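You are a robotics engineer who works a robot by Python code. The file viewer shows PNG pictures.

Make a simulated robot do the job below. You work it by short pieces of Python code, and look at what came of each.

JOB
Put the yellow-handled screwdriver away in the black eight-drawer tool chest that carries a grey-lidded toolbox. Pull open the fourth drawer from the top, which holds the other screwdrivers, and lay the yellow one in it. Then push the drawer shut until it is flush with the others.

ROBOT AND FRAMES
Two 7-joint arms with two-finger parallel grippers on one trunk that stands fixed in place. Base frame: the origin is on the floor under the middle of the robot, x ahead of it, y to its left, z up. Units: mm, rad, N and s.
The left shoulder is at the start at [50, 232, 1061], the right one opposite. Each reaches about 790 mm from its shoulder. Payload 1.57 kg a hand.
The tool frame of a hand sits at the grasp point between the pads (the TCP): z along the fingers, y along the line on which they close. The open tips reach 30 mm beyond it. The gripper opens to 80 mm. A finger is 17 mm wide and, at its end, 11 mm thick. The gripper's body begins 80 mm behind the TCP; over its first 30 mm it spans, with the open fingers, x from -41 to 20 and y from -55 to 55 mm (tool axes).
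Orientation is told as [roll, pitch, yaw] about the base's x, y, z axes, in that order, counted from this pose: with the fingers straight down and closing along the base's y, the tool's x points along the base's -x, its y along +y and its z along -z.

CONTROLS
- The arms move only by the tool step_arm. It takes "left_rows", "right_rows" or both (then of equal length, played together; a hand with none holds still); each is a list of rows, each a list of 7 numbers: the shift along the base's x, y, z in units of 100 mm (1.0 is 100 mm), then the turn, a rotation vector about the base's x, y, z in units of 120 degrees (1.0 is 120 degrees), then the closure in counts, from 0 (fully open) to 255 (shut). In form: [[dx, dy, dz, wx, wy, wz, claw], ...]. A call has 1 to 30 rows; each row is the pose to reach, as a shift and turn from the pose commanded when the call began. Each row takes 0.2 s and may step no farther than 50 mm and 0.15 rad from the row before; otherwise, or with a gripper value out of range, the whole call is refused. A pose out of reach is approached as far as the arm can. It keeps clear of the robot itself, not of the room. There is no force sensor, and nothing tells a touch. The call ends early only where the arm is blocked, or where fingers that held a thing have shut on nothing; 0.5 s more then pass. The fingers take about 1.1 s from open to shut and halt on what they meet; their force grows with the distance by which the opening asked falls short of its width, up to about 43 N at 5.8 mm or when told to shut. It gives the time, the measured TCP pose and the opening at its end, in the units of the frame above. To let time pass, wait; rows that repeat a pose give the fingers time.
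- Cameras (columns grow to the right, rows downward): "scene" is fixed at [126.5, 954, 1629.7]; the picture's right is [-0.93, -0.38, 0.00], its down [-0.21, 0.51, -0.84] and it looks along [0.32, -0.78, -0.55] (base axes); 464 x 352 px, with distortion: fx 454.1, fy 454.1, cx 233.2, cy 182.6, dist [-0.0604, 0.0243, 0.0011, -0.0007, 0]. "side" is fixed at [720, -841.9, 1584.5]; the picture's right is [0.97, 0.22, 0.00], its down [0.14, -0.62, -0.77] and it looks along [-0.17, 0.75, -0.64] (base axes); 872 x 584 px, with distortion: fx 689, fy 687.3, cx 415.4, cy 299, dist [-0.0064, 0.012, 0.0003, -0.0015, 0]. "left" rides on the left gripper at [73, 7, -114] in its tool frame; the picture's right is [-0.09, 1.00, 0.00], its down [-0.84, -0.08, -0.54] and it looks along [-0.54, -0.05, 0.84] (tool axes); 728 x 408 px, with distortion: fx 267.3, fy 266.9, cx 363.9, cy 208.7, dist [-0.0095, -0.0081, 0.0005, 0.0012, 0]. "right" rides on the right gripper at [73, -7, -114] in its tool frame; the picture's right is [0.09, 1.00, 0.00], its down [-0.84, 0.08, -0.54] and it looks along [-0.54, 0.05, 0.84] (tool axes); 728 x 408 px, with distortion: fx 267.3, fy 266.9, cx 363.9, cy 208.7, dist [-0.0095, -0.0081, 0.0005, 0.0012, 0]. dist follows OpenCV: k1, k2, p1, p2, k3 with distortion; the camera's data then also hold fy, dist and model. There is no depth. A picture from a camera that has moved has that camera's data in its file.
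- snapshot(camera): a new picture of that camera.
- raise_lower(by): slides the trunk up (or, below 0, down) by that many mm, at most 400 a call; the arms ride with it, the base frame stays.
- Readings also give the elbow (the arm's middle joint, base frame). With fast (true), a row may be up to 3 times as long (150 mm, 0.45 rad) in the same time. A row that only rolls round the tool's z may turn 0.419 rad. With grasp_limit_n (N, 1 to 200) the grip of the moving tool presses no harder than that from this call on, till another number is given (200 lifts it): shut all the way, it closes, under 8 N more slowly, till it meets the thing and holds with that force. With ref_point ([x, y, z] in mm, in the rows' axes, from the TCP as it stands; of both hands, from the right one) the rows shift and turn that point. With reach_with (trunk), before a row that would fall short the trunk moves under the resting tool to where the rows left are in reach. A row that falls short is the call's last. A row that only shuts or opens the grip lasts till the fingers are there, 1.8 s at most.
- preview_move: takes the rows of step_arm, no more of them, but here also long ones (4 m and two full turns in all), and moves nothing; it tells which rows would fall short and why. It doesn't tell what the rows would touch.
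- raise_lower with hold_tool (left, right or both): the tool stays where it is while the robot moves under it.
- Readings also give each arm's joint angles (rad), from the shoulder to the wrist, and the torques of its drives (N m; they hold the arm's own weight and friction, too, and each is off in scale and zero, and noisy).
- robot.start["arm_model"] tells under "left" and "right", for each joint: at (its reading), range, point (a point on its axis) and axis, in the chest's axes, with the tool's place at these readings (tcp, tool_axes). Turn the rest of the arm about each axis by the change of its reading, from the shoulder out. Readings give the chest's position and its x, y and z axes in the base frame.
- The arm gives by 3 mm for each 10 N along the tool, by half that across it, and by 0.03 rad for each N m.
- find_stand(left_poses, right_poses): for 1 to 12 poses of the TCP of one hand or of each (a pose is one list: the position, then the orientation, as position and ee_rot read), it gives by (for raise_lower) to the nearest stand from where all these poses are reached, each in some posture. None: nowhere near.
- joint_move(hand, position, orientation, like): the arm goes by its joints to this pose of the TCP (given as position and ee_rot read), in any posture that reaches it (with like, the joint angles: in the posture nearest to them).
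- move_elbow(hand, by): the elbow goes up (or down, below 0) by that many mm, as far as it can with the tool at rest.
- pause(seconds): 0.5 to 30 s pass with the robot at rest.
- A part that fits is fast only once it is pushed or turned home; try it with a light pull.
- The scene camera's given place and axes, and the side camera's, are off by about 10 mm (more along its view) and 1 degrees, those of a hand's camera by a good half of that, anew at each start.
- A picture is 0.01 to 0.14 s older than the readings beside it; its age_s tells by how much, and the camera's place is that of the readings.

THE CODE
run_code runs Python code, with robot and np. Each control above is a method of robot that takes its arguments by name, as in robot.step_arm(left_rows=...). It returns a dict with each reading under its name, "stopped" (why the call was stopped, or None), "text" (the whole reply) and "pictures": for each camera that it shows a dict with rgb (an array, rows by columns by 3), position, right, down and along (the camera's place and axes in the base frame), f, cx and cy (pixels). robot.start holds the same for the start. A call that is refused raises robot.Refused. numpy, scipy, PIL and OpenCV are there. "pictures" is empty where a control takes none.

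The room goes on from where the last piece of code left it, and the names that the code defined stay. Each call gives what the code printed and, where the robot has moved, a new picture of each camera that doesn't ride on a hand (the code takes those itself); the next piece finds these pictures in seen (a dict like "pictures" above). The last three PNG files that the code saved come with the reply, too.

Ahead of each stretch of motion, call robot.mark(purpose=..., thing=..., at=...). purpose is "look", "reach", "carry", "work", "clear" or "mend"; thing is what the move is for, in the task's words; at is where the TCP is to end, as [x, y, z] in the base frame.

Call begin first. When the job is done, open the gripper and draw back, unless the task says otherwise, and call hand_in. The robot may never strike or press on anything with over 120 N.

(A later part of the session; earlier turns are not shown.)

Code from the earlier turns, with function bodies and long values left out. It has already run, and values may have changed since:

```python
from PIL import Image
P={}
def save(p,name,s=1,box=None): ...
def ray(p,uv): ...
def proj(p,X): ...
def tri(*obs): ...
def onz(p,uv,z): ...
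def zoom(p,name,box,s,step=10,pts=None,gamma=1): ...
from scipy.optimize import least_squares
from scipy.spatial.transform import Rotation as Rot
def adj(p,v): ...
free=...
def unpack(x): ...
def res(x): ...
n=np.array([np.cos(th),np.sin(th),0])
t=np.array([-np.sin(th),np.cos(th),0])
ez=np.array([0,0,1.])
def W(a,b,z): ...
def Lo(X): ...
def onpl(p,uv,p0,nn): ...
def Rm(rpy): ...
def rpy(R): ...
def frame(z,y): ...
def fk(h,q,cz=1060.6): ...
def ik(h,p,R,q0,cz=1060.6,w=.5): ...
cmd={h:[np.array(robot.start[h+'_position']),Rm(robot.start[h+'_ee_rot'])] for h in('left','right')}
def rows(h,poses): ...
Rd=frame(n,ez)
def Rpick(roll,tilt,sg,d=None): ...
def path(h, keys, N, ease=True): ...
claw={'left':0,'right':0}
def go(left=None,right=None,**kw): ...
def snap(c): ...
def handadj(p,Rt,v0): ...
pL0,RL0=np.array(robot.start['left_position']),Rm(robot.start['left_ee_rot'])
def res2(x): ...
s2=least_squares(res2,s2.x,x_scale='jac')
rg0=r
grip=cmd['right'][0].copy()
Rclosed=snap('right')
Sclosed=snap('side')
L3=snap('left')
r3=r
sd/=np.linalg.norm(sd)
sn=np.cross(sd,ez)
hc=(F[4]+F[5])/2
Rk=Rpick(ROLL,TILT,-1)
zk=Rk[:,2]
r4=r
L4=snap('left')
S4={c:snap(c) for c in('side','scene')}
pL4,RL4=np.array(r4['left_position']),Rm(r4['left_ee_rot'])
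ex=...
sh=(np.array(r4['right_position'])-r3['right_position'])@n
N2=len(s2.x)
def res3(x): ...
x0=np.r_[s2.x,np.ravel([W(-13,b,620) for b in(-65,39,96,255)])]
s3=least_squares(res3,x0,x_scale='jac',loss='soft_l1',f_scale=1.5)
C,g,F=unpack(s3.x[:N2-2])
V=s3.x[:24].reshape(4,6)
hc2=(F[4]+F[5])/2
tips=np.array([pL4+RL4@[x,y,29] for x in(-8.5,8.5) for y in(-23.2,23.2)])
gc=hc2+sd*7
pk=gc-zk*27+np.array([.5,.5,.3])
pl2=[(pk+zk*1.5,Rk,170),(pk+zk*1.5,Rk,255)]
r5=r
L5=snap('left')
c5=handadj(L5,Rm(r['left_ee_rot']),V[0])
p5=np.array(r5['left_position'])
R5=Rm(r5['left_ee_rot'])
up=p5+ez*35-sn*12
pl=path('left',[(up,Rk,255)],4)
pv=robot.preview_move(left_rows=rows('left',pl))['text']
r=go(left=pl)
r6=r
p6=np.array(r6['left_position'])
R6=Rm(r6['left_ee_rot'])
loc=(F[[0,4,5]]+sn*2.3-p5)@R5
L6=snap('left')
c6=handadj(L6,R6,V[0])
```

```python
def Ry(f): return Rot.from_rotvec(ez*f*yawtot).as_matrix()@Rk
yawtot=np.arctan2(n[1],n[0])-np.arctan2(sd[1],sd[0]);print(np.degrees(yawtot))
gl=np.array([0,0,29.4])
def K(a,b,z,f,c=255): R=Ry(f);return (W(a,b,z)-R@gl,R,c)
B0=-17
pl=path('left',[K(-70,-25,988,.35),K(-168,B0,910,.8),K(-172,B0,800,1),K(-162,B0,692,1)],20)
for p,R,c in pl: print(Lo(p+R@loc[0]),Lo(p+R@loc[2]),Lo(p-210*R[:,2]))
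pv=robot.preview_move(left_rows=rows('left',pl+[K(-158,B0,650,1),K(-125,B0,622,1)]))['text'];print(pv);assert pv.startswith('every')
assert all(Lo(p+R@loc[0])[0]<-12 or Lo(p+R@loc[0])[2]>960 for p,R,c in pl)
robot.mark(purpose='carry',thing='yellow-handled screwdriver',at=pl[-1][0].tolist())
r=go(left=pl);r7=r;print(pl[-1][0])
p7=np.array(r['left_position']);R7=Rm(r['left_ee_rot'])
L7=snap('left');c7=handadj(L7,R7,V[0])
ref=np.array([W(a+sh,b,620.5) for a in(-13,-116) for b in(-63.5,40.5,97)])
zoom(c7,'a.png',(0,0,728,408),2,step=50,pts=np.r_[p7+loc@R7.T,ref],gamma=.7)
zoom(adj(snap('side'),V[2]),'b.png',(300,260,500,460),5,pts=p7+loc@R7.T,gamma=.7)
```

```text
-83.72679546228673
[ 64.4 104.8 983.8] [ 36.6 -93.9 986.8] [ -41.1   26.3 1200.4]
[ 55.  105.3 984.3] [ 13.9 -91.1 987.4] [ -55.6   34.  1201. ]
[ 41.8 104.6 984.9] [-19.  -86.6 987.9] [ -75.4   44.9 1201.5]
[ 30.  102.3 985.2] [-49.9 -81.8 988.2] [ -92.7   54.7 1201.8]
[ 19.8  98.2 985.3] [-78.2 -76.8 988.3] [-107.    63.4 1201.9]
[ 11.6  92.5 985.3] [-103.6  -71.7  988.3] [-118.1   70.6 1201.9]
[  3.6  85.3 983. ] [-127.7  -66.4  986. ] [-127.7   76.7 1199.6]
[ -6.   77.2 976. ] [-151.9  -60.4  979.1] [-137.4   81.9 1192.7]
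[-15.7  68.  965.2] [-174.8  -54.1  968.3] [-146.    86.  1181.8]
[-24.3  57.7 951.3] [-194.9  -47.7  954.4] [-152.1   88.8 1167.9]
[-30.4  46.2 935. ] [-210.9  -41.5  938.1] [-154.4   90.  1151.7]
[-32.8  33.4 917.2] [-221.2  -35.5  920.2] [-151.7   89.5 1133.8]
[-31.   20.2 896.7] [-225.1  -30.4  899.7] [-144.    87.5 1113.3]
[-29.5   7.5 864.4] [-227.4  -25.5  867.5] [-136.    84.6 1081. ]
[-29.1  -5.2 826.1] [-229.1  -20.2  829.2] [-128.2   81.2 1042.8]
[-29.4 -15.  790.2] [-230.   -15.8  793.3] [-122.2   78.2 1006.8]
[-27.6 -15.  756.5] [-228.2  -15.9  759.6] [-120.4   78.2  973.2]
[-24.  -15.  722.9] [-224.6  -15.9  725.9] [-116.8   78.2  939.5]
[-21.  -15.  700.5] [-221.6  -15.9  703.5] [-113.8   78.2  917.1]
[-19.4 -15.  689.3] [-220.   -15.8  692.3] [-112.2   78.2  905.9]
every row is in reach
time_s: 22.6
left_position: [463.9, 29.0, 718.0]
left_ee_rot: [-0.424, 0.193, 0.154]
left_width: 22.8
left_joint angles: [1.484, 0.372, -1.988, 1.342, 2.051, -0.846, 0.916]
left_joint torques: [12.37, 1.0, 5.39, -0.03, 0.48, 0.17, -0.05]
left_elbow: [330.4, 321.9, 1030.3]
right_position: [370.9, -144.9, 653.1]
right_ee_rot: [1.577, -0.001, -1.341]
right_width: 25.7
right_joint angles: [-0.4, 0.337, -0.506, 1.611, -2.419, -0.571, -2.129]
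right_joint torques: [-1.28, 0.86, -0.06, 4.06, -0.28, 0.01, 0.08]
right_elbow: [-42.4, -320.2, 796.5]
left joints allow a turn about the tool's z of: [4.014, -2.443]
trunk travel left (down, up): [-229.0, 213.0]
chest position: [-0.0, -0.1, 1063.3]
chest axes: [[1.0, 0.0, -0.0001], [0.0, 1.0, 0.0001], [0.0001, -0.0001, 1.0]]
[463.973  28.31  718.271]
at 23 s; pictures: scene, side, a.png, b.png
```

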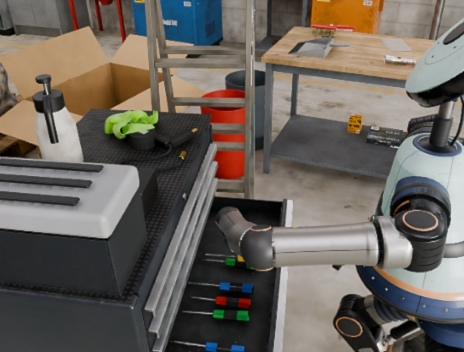

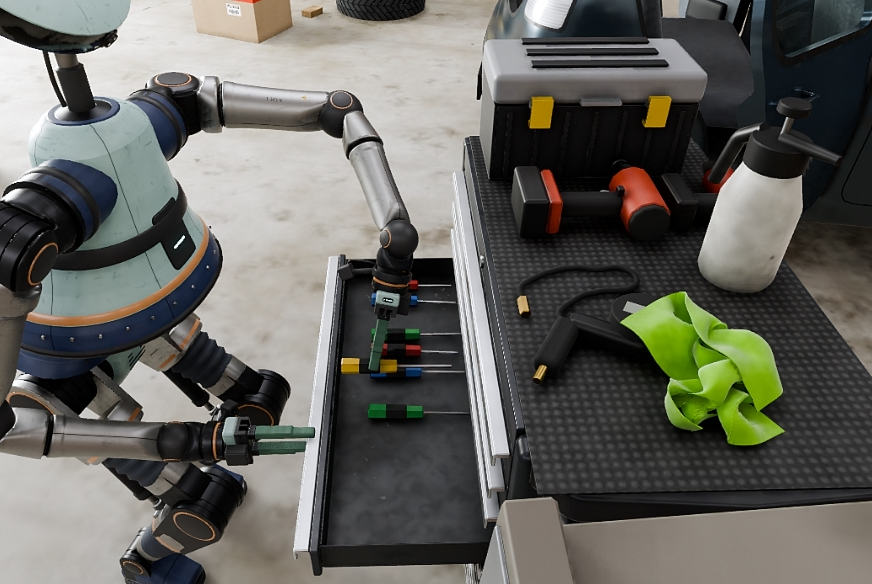

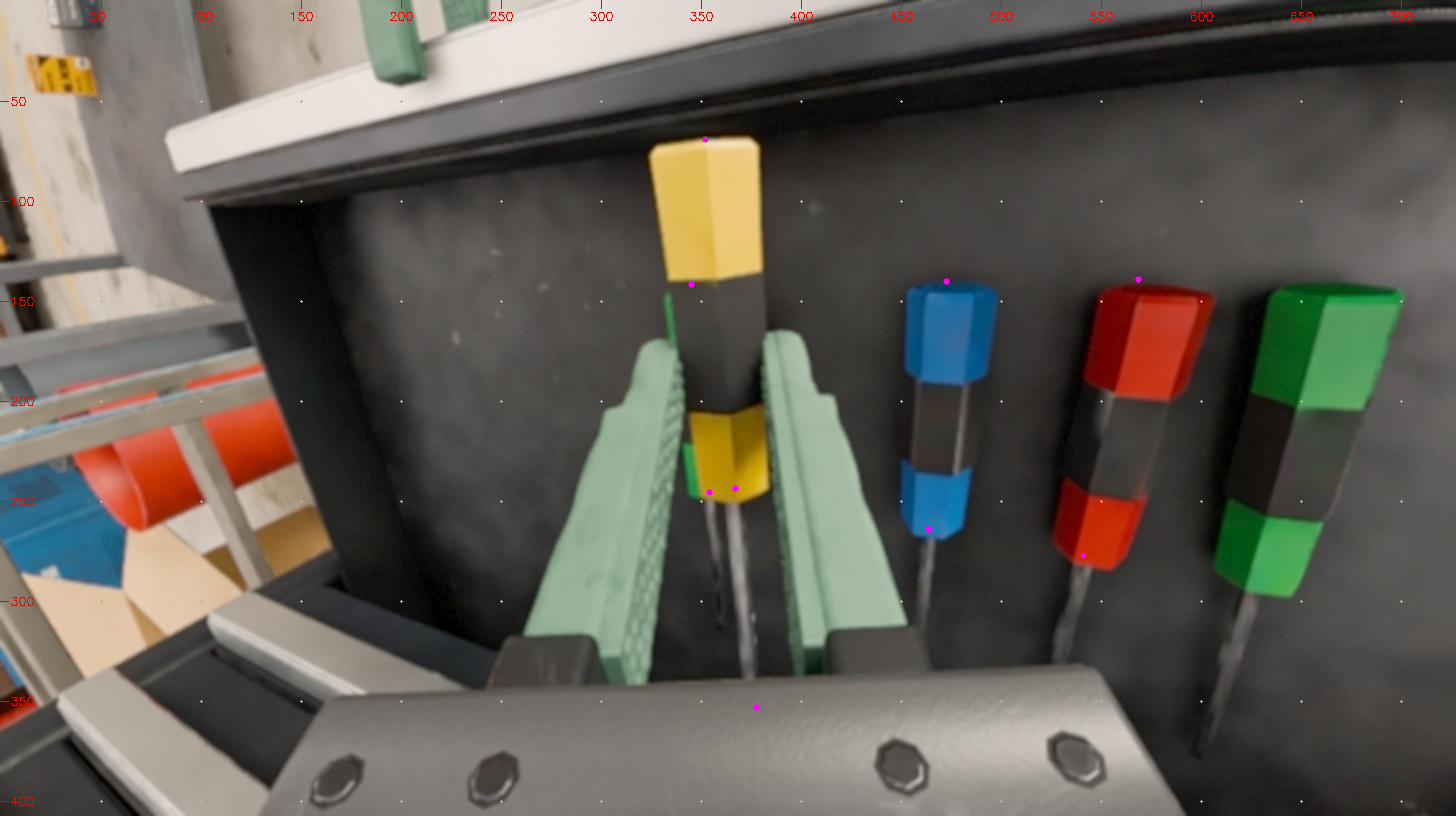

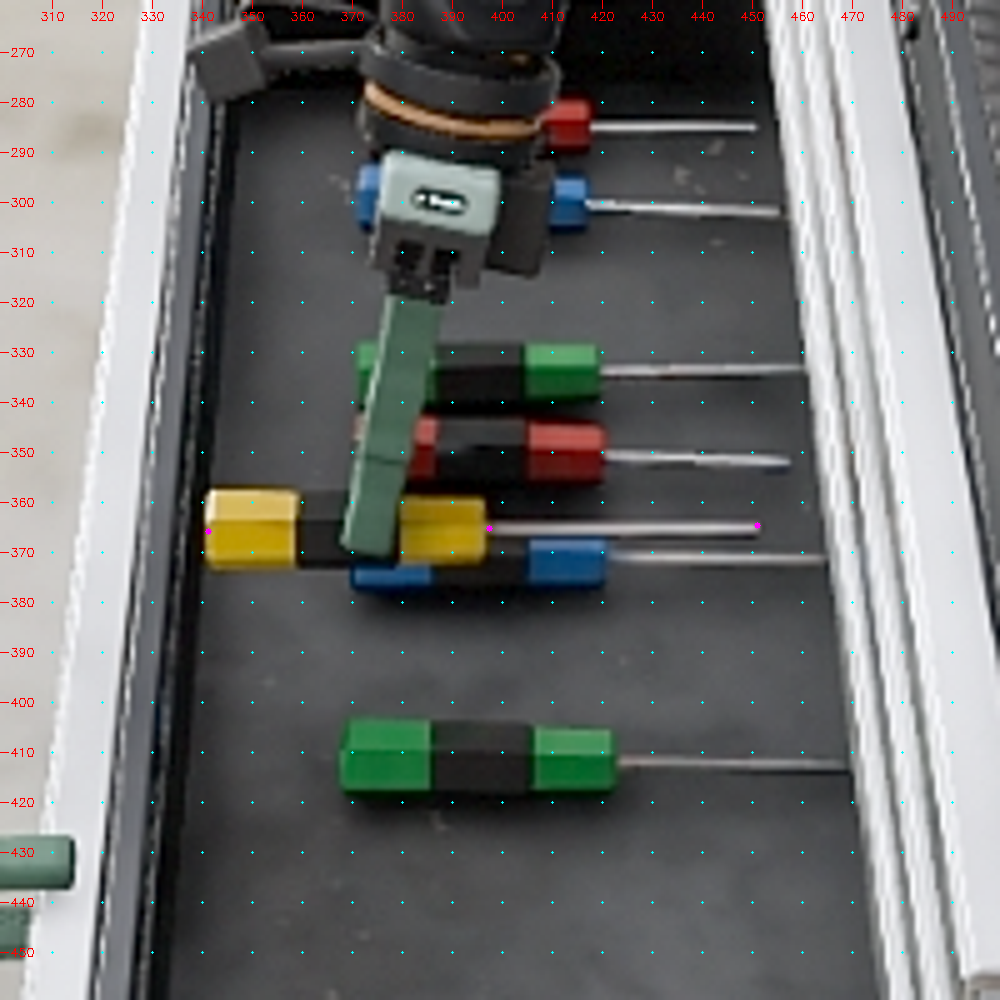

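```python
pl=path('left',[K(-149,B0,660,1),K(-128,B0,637,1),K(-121,B0,621.5,1)],7)
pv=robot.preview_move(left_rows=rows('left',pl))['text'];print(pv);assert pv.startswith('every')
robot.mark(purpose='carry',thing='yellow-handled screwdriver',at=pl[-1][0].tolist())
r=go(left=pl);r8=r;print(pl[-1][0])
L8=snap('left');save(L8,'a.png',2)
zoom(adj(snap('side'),V[2]),'b.png',(300,260,500,460),5,gamma=.7)
```

```text
every row is in reach
time_s: 24.5
left_position: [505.7, 37.9, 647.9]
left_ee_rot: [-0.424, 0.193, 0.154]
left_width: 22.8
left_joint angles: [1.267, 0.23, -1.897, 0.908, 2.093, -0.923, 0.635]
left_joint torques: [12.73, 0.75, 3.9, -0.29, 0.42, 0.12, -0.06]
left_elbow: [324.4, 280.1, 970.7]
right_position: [370.8, -144.9, 653.1]
right_ee_rot: [1.577, -0.001, -1.341]
right_width: 25.7
right_joint angles: [-0.4, 0.337, -0.506, 1.611, -2.419, -0.571, -2.129]
right_joint torques: [-1.33, 0.79, -0.2, 4.28, -0.29, 0.08, 0.09]
right_elbow: [-42.4, -320.2, 796.5]
left joints allow a turn about the tool's z of: [3.665, -2.618]
trunk travel left (down, up): [-229.0, 213.0]
chest position: [-0.1, -0.1, 1063.3]
chest axes: [[1.0, 0.0, 0.0], [0.0, 1.0, 0.0001], [0.0, -0.0001, 1.0]]
[503.87   37.756 647.771]
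at 24 s; pictures: scene, side, a.png, b.png
```

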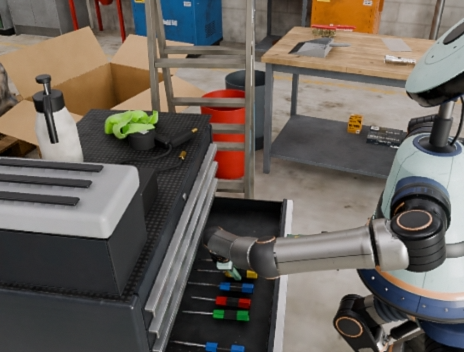

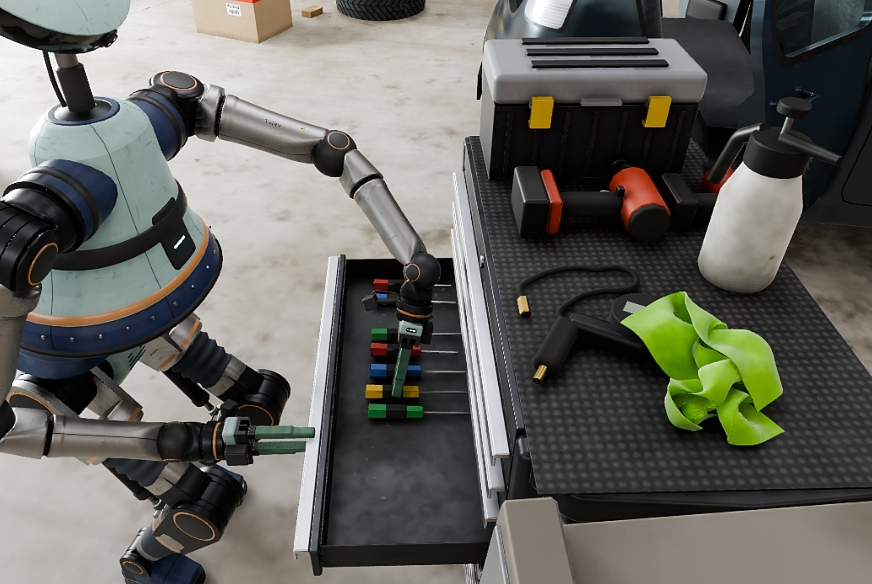

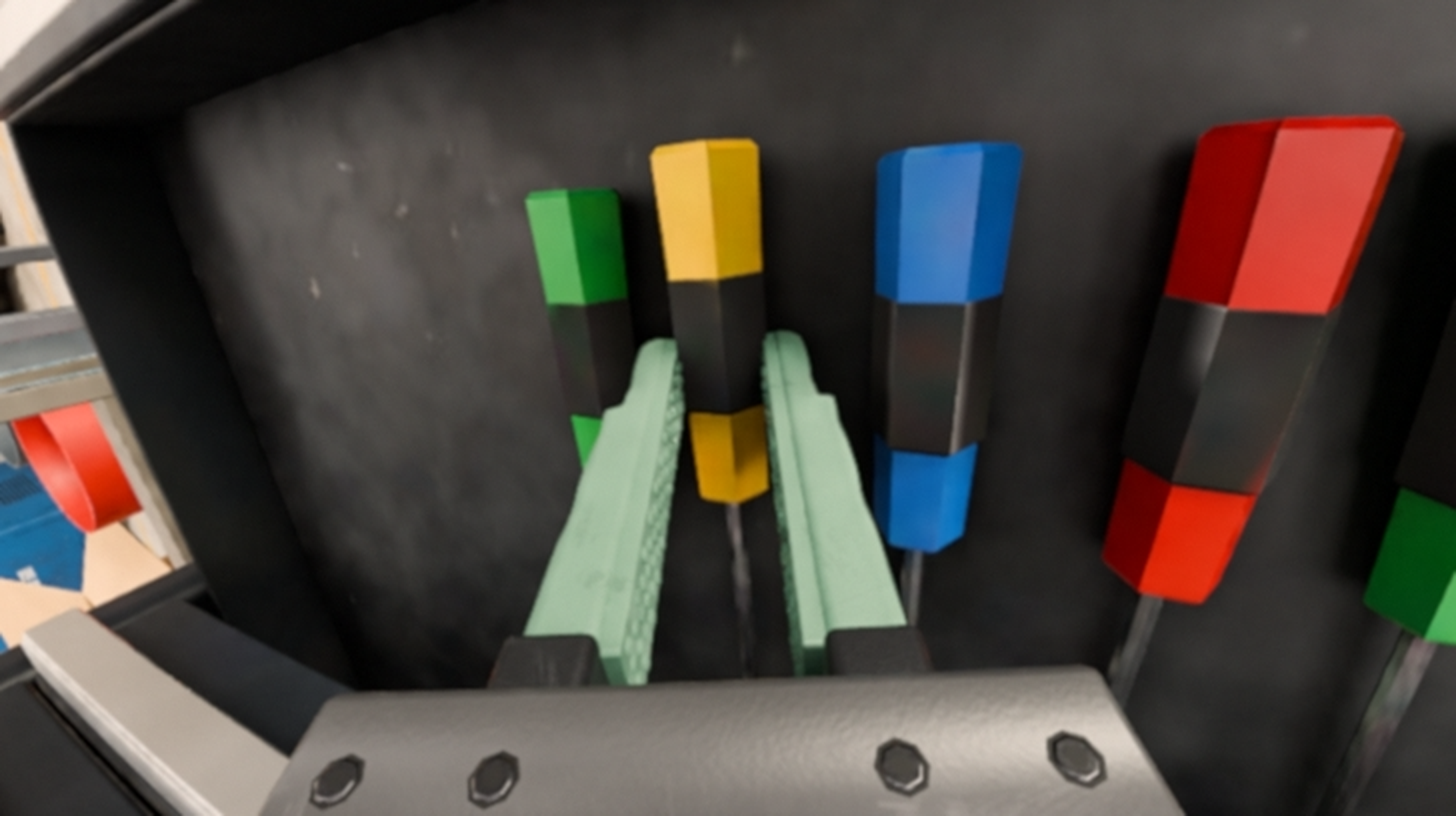

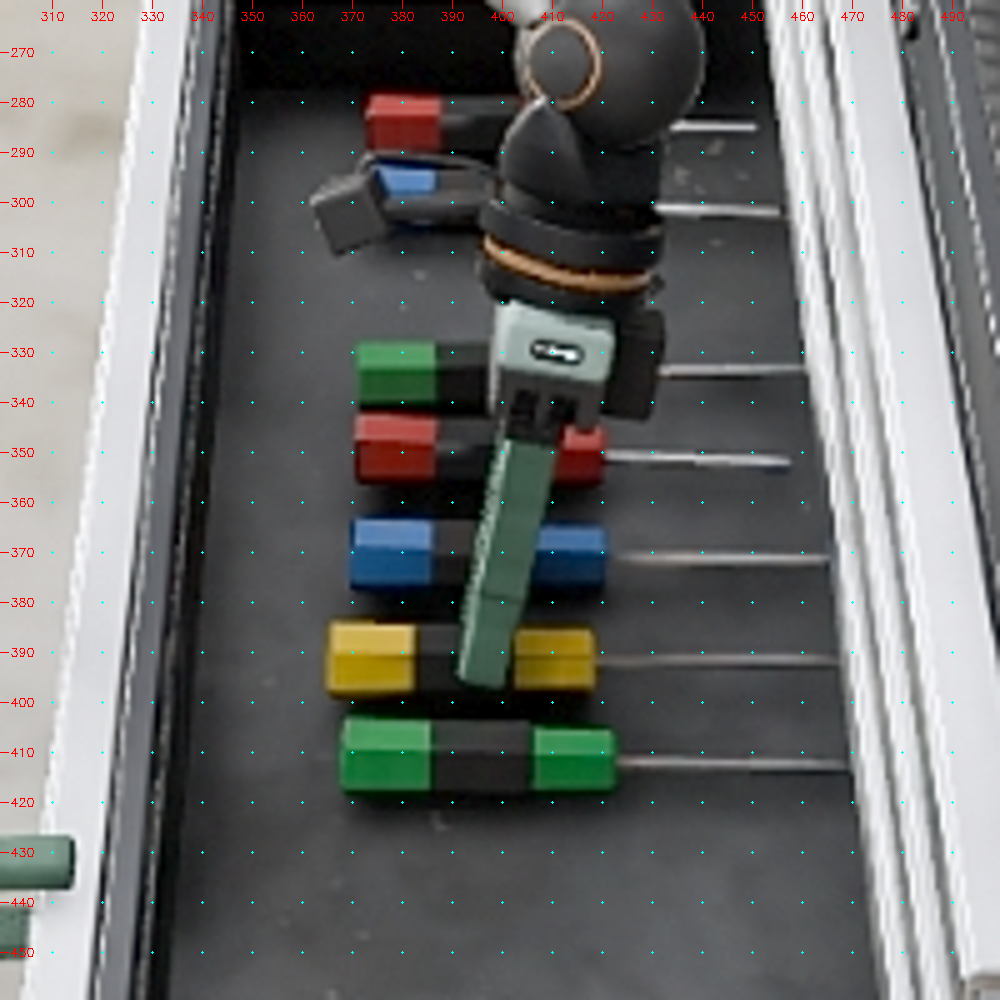

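```python
p,R=cmd['left'];zz=R[:,2]
end=W(-160,90,830)
first=[(p,R,142)];claw['left']=142
pl=first+path('left',[(p-zz*45-n*6,R,142),(end,R,40)],9)
pv=robot.preview_move(left_rows=rows('left',pl))['text'];print(pv);assert pv.startswith('every')
robot.mark(purpose='clear',thing='yellow-handled screwdriver',at=end.tolist())
r=go(left=pl)
save(snap('left'),'a.png',2)
R9=snap('right')
Image.fromarray(np.hstack([np.asarray(q['rgb'])[60:330,280:470] for q in(Rclosed,R9)]).astype(np.uint8)).resize((1520,1080),Image.BICUBIC).save('b.png')
S9=snap('side');zoom(adj(S9,V[2]),'c.png',(270,340,500,584),4,gamma=.7)
print(Lo(r['right_position']),Lo(rg0['right_position']),Lo(grip))
```

```text
every row is in reach
time_s: 27.4
left_position: [440.1, 120.2, 829.3]
left_ee_rot: [-0.429, 0.192, 0.146]
left_width: 68.4
left_joint angles: [1.738, 0.74, -1.946, 1.686, 2.091, -1.038, 0.929]
left_joint torques: [10.71, 0.58, 5.32, -0.32, 0.36, 0.27, -0.04]
left_elbow: [280.3, 415.7, 1093.4]
right_position: [370.8, -144.9, 653.0]
right_ee_rot: [1.577, -0.001, -1.341]
right_width: 25.7
right_joint angles: [-0.407, 0.337, -0.501, 1.625, -2.419, -0.564, -2.133]
right_joint torques: [-1.04, 0.89, -0.47, 4.35, -0.37, 0.07, 0.12]
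right_elbow: [-44.0, -319.4, 795.0]
left joints allow a turn about the tool's z of: [4.014, -2.443]
trunk travel left (down, up): [-229.0, 213.0]
chest position: [0.1, 0.2, 1061.1]
chest axes: [[1.0, 0.0, 0.0], [0.0, 1.0, 0.0002], [0.0, -0.0002, 1.0]]
[-286.5 -152.4  653. ] [ -11.2 -150.4  652.4] [ -12.  -150.   652.4]
at 27 s; pictures: scene, side, a.png, b.png, c.png
```

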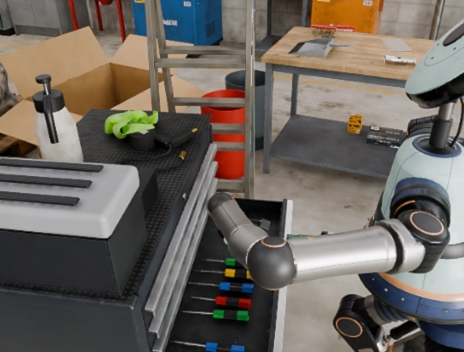

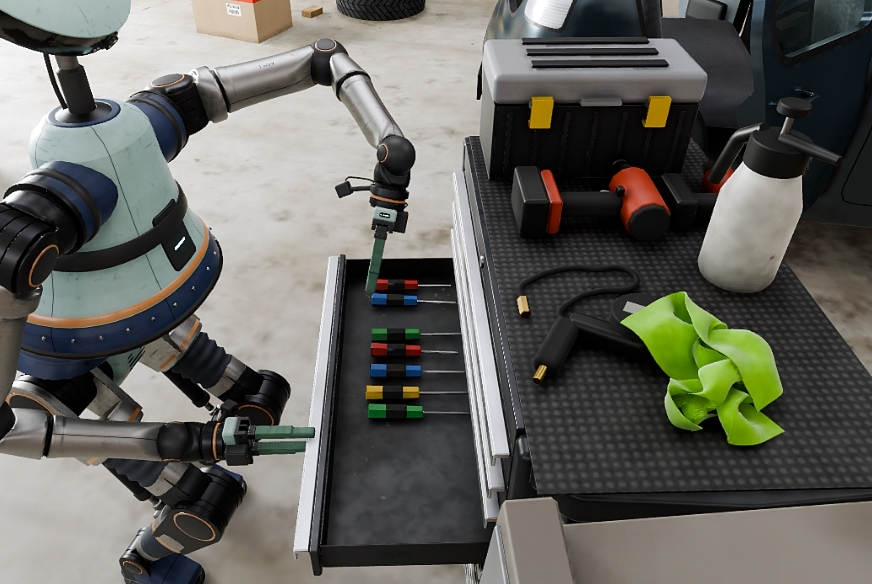

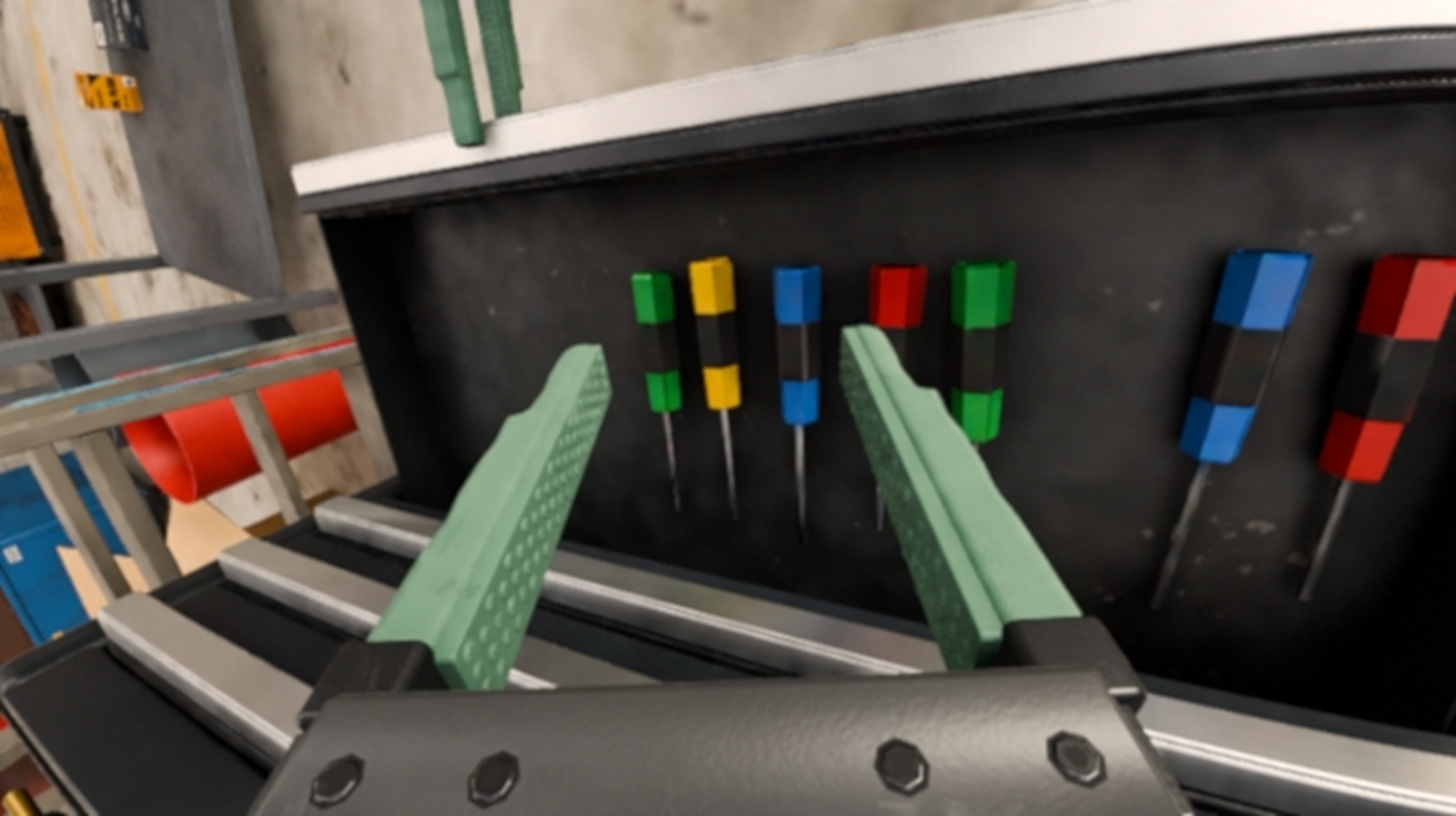

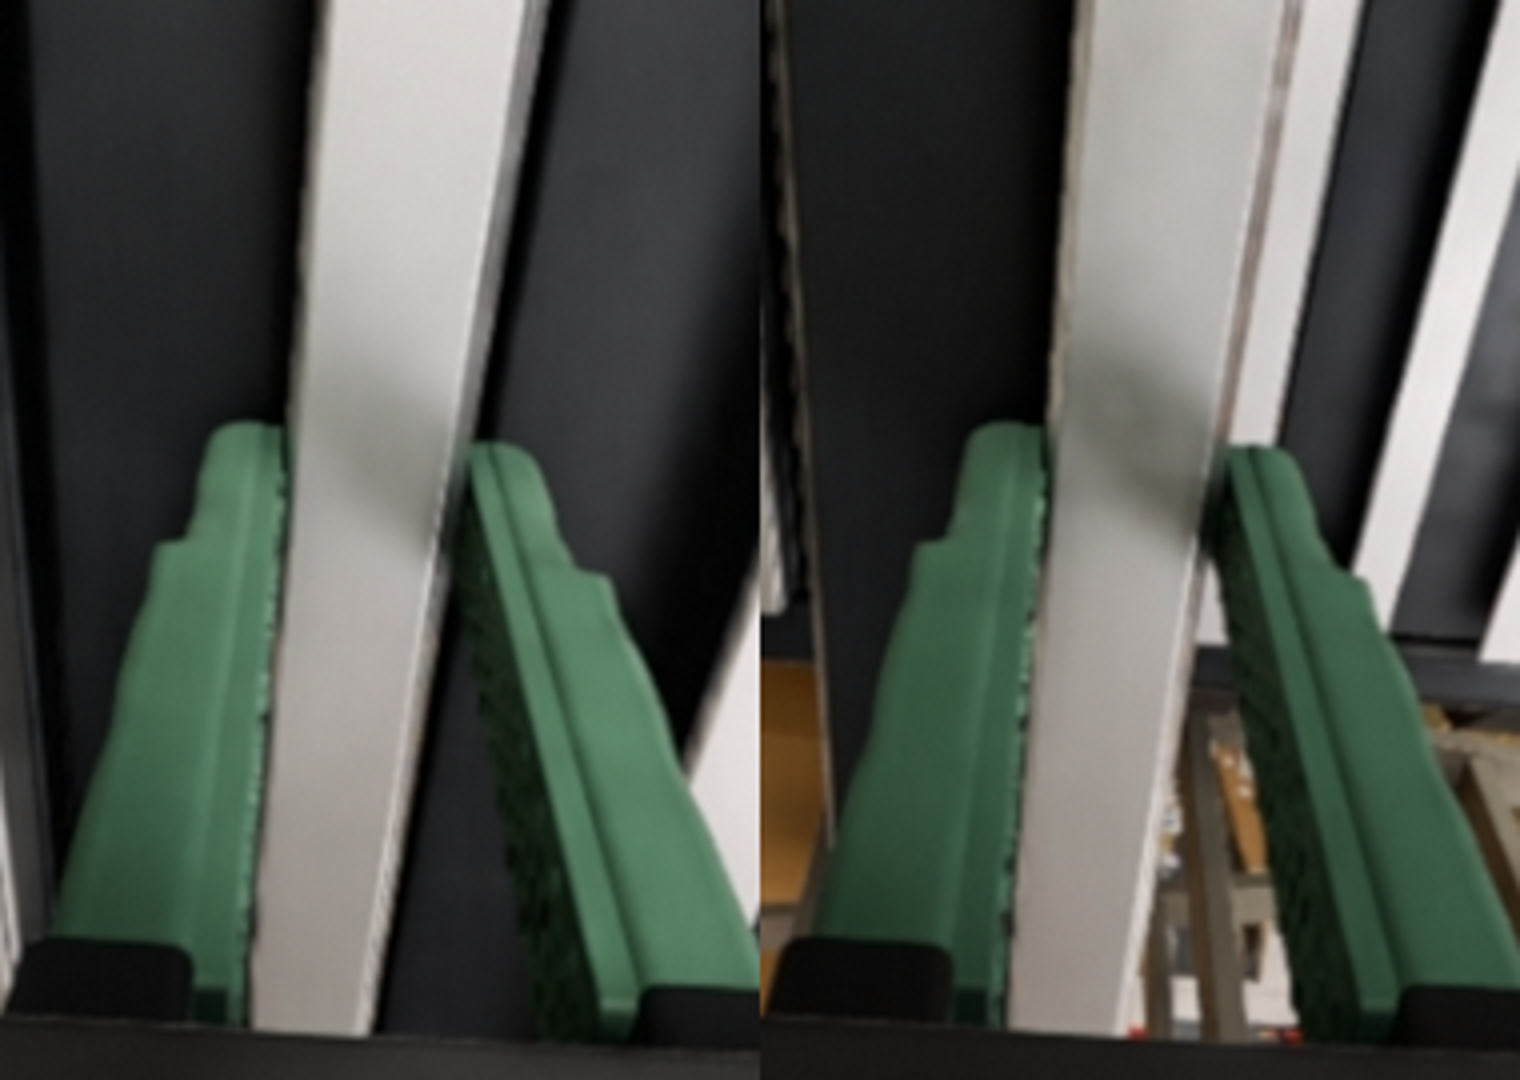

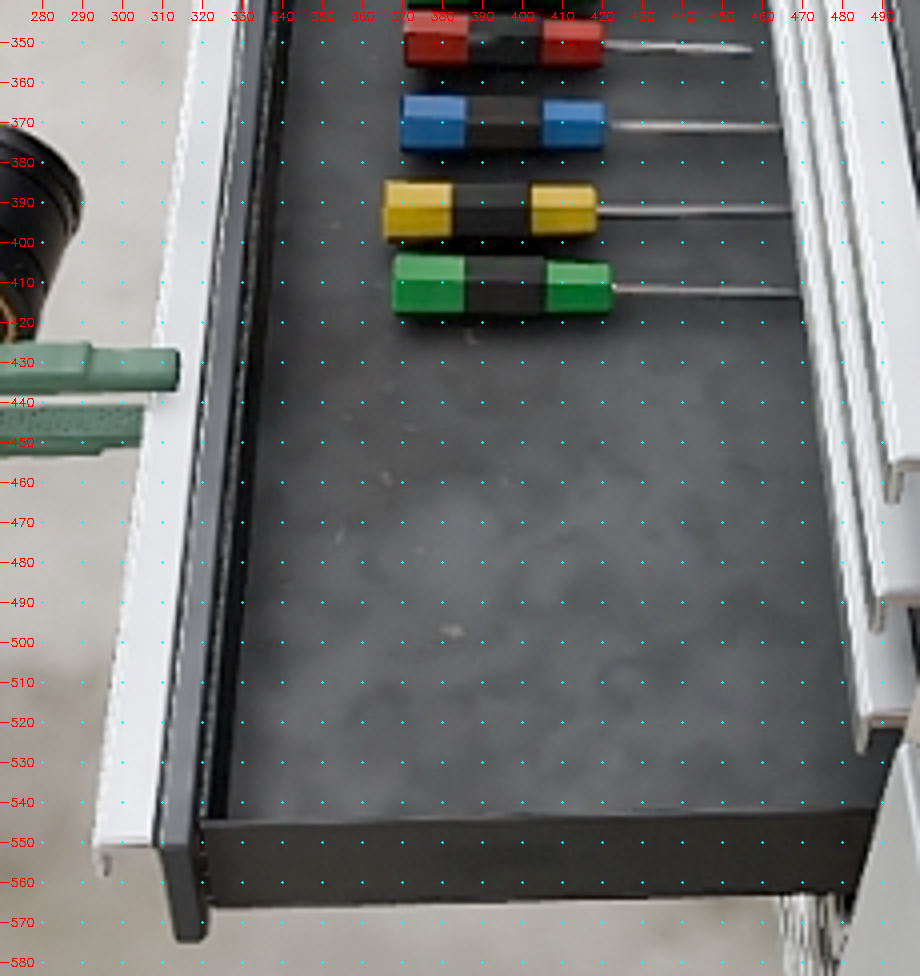

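```python
cmd0=cmd['right'][0]
tg=grip+5*n-t*.4
ds=np.array([8,22,44,70,98,126,154,182,208,231,250,264,273,279,282])/282
pr=[(cmd0+(tg-cmd0)*f-t*2*(1-f),Rd,255) for f in ds]
pv=robot.preview_move(right_rows=rows('right',pr))['text'];print(pv);assert pv.startswith('every')
robot.mark(purpose='work',thing='fourth drawer from the top',at=tg.tolist())
r=go(right=pr);print(Lo(r['right_position']),Lo(rg0['right_position']),Lo(tg))
R10=snap('right');S10=snap('side')
Image.fromarray(np.vstack([np.asarray(q['rgb'])[0:330] for q in(Rclosed,R10)]).astype(np.uint8)).resize((1456,1320),Image.BICUBIC).save('a.png')
Image.fromarray(np.hstack([np.asarray(q['rgb'])[410:584,440:530] for q in(Sclosed,S10)]).astype(np.uint8)).resize((1260,1218),Image.BICUBIC).save('b.png')
save(snap('left'),'c.png',2)
```

```text
every row is in reach
time_s: 31.1
left_position: [439.1, 120.4, 830.9]
left_ee_rot: [-0.429, 0.19, 0.146]
left_width: 68.4
left_joint angles: [1.738, 0.74, -1.946, 1.684, 2.091, -1.038, 0.929]
left_joint torques: [10.13, 0.97, 5.31, -0.48, 0.44, 0.23, -0.1]
left_elbow: [280.3, 415.7, 1093.4]
right_position: [636.9, -79.8, 653.1]
right_ee_rot: [1.586, -0.001, -1.338]
right_width: 25.8
right_joint angles: [0.606, -0.003, -0.895, 0.466, -2.213, -0.656, -1.862]
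right_joint torques: [13.21, -1.26, 2.8, 3.55, 0.26, 0.97, 0.05]
right_elbow: [227.5, -216.0, 824.4]
right joints allow a turn about the tool's z of: [4.887, -1.047]
trunk travel left (down, up): [-229.0, 213.0]
chest position: [-0.8, -0.3, 1060.4]
chest axes: [[1.0, 0.0, 0.0016], [0.0, 1.0, 0.0003], [-0.0016, -0.0003, 1.0]]
[ -12.5 -150.3  653.1] [ -11.2 -150.4  652.4] [  -7.  -150.4  652.4]
at 31 s; pictures: scene, side, a.png, b.png, c.png
```

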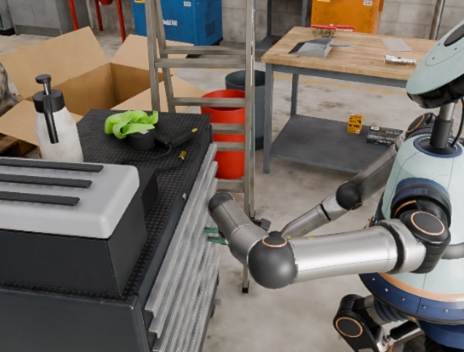

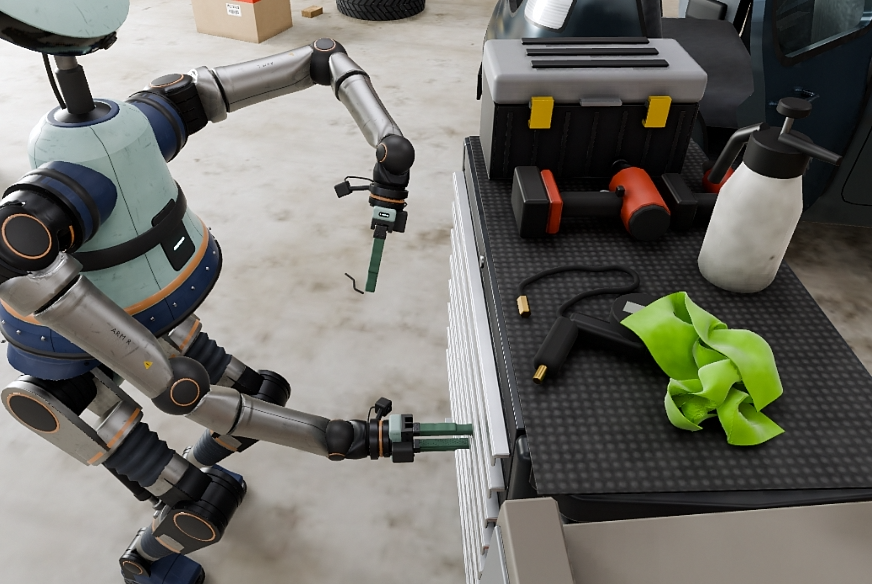

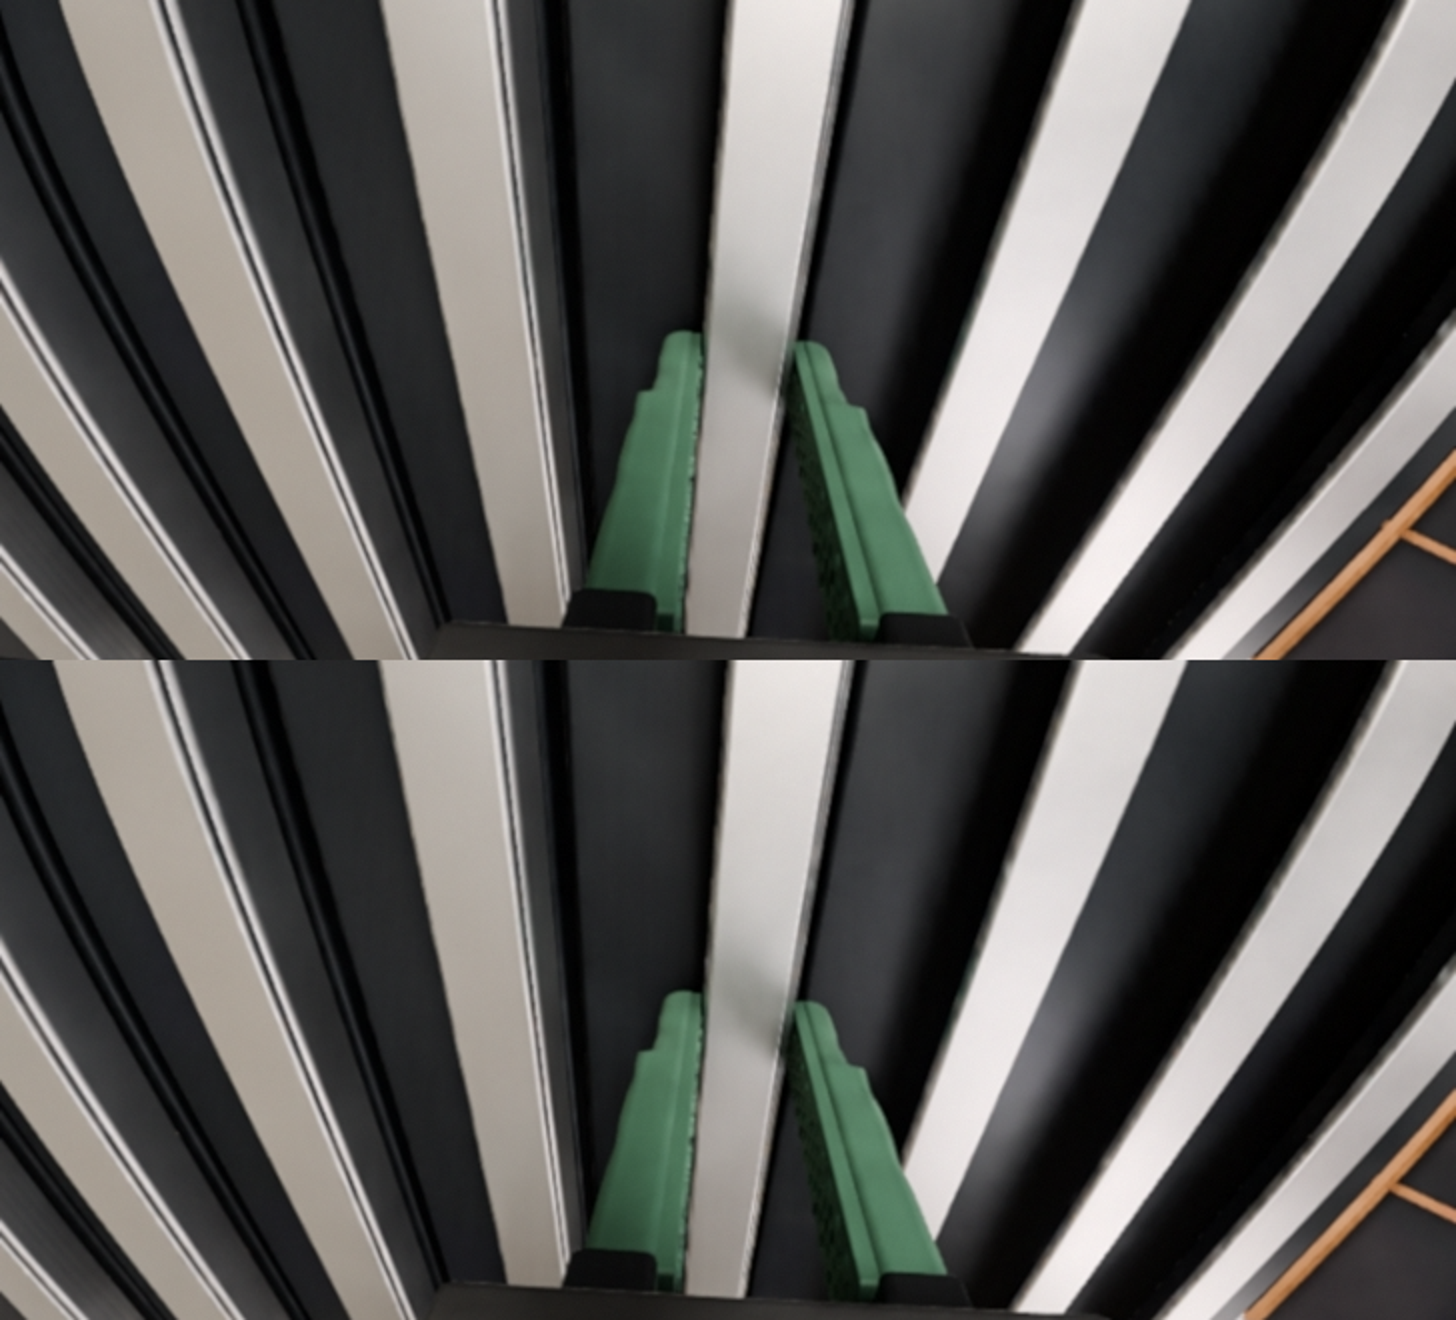

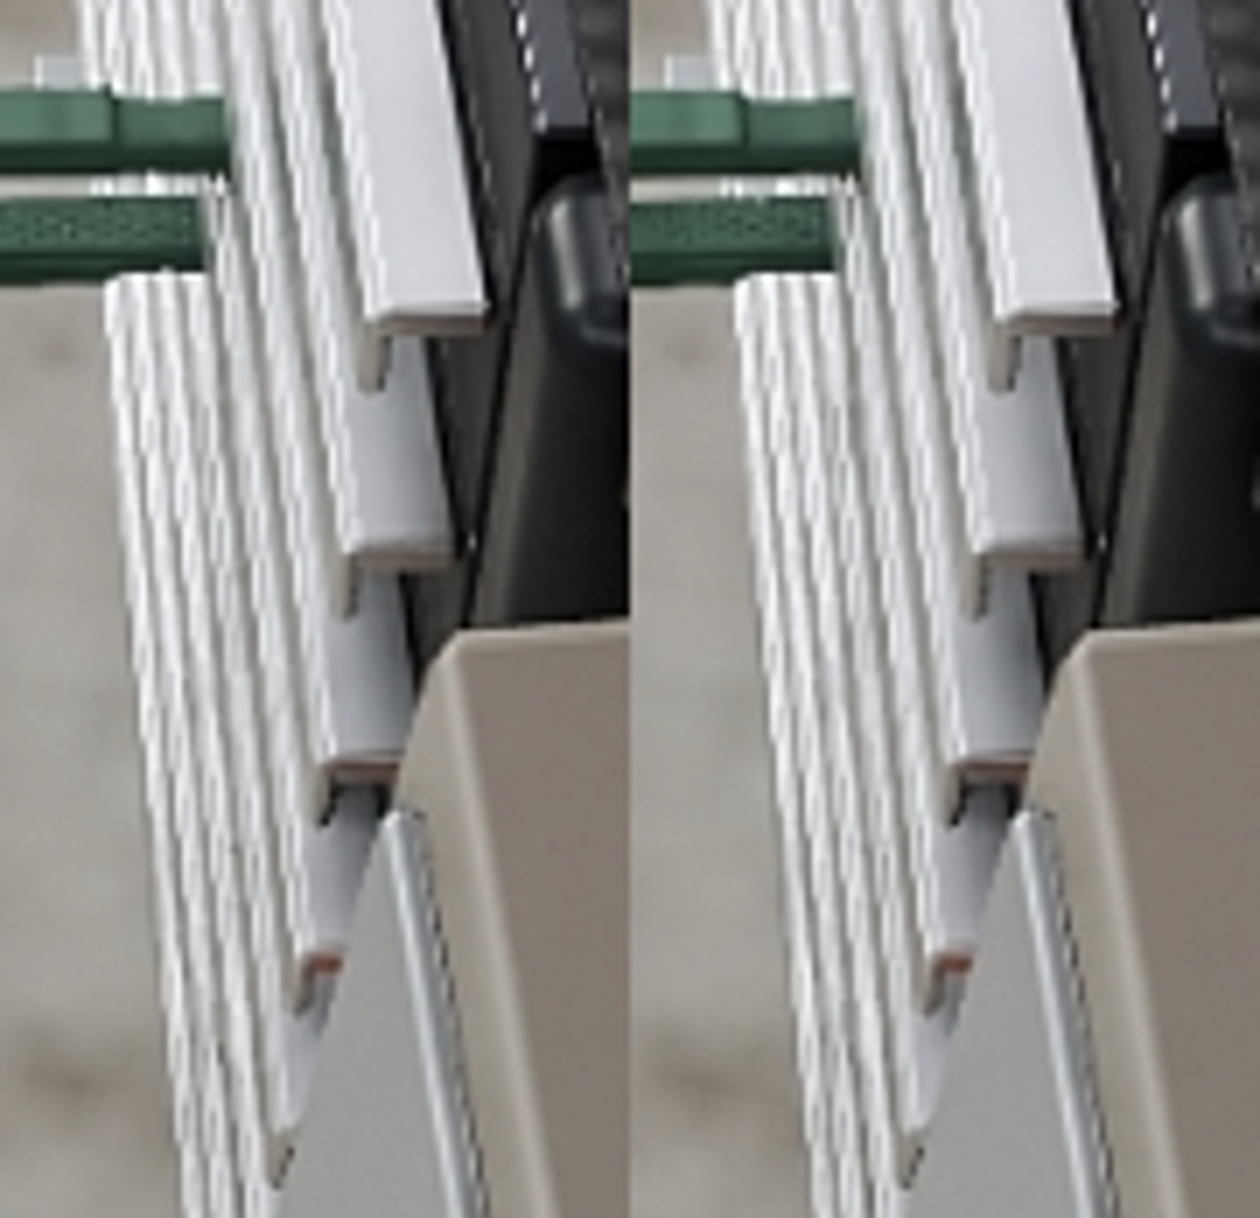

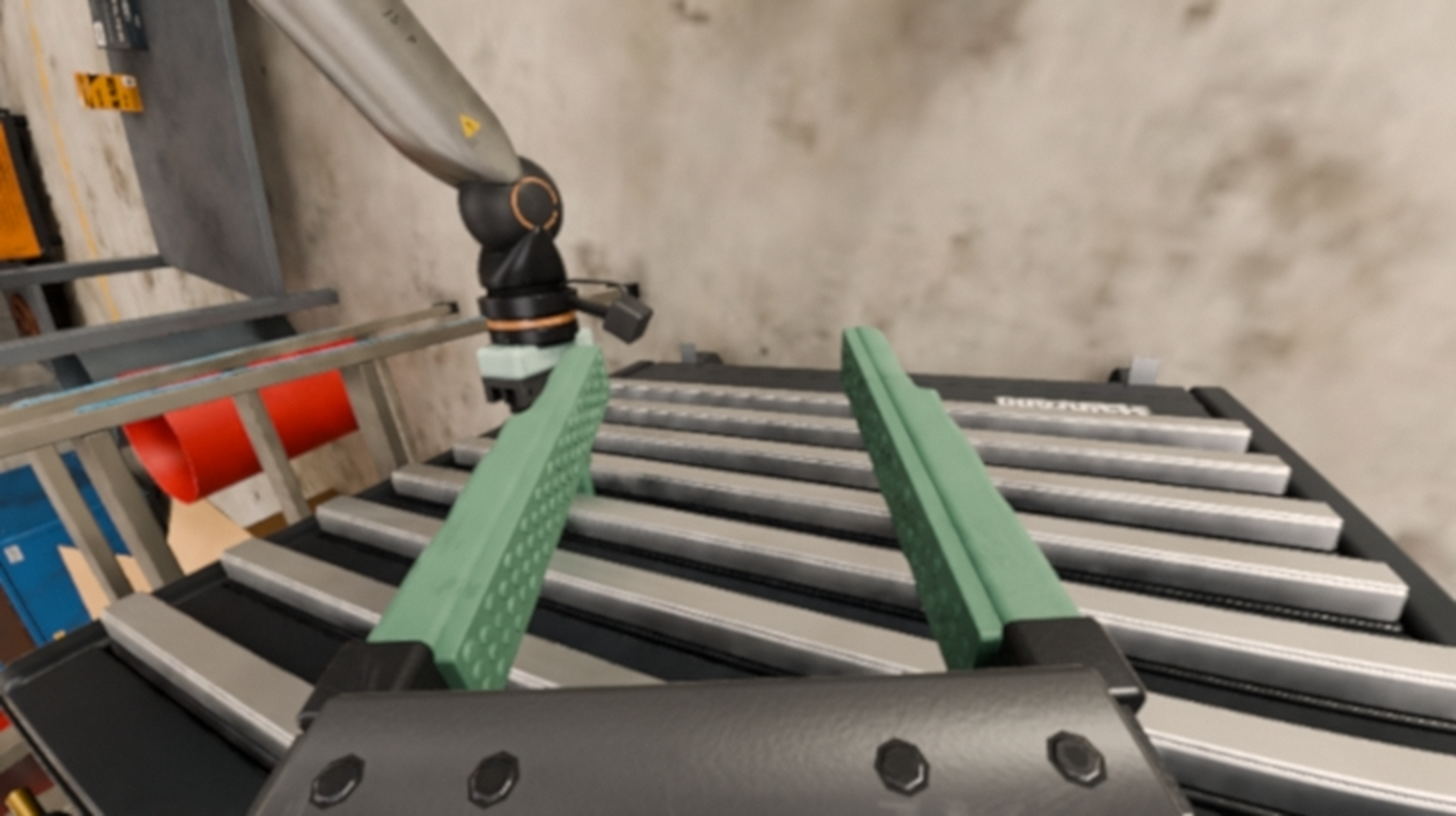

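```python
p=cmd['right'][0];end=grip-150*n
claw['right']=95
pr=[(p,Rd,95)]+path('right',[(grip-45*n,Rd,90),(end,Rd,0)],7)
pv=robot.preview_move(right_rows=rows('right',pr))['text'];print(pv);assert pv.startswith('every')
robot.mark(purpose='clear',thing='fourth drawer from the top',at=end.tolist())
r=go(right=pr)
S11=snap('side')
Image.fromarray(np.hstack([np.asarray(q['rgb'])[410:584,440:530] for q in(P['side'],S11)]).astype(np.uint8)).resize((1260,1218),Image.BICUBIC).save('b.png')
save(snap('right'),'a.png',2)
```

```text
every row is in reach
time_s: 33.6
left_position: [439.4, 120.7, 829.5]
left_ee_rot: [-0.429, 0.192, 0.146]
left_width: 68.4
left_joint angles: [1.738, 0.74, -1.946, 1.684, 2.091, -1.04, 0.929]
left_joint torques: [10.81, 0.76, 5.35, -0.27, 0.4, 0.18, -0.09]
left_elbow: [280.3, 415.7, 1093.4]
right_position: [490.2, -114.4, 652.4]
right_ee_rot: [1.566, 0.001, -1.341]
right_width: 77.5
right_joint angles: [0.016, 0.29, -0.675, 1.358, -2.07, -0.515, -2.318]
right_joint torques: [5.33, 0.47, 2.09, 5.03, -0.33, -0.67, 0.15]
right_elbow: [67.2, -304.3, 774.4]
right joints allow a turn about the tool's z of: [5.411, -1.047]
trunk travel left (down, up): [-229.0, 213.0]
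chest position: [0.4, 0.5, 1061.6]
chest axes: [[1.0, 0.0, 0.0], [0.0, 1.0, 0.0], [0.0, 0.0, 1.0]]
at 34 s; pictures: scene, side, b.png, a.png
```

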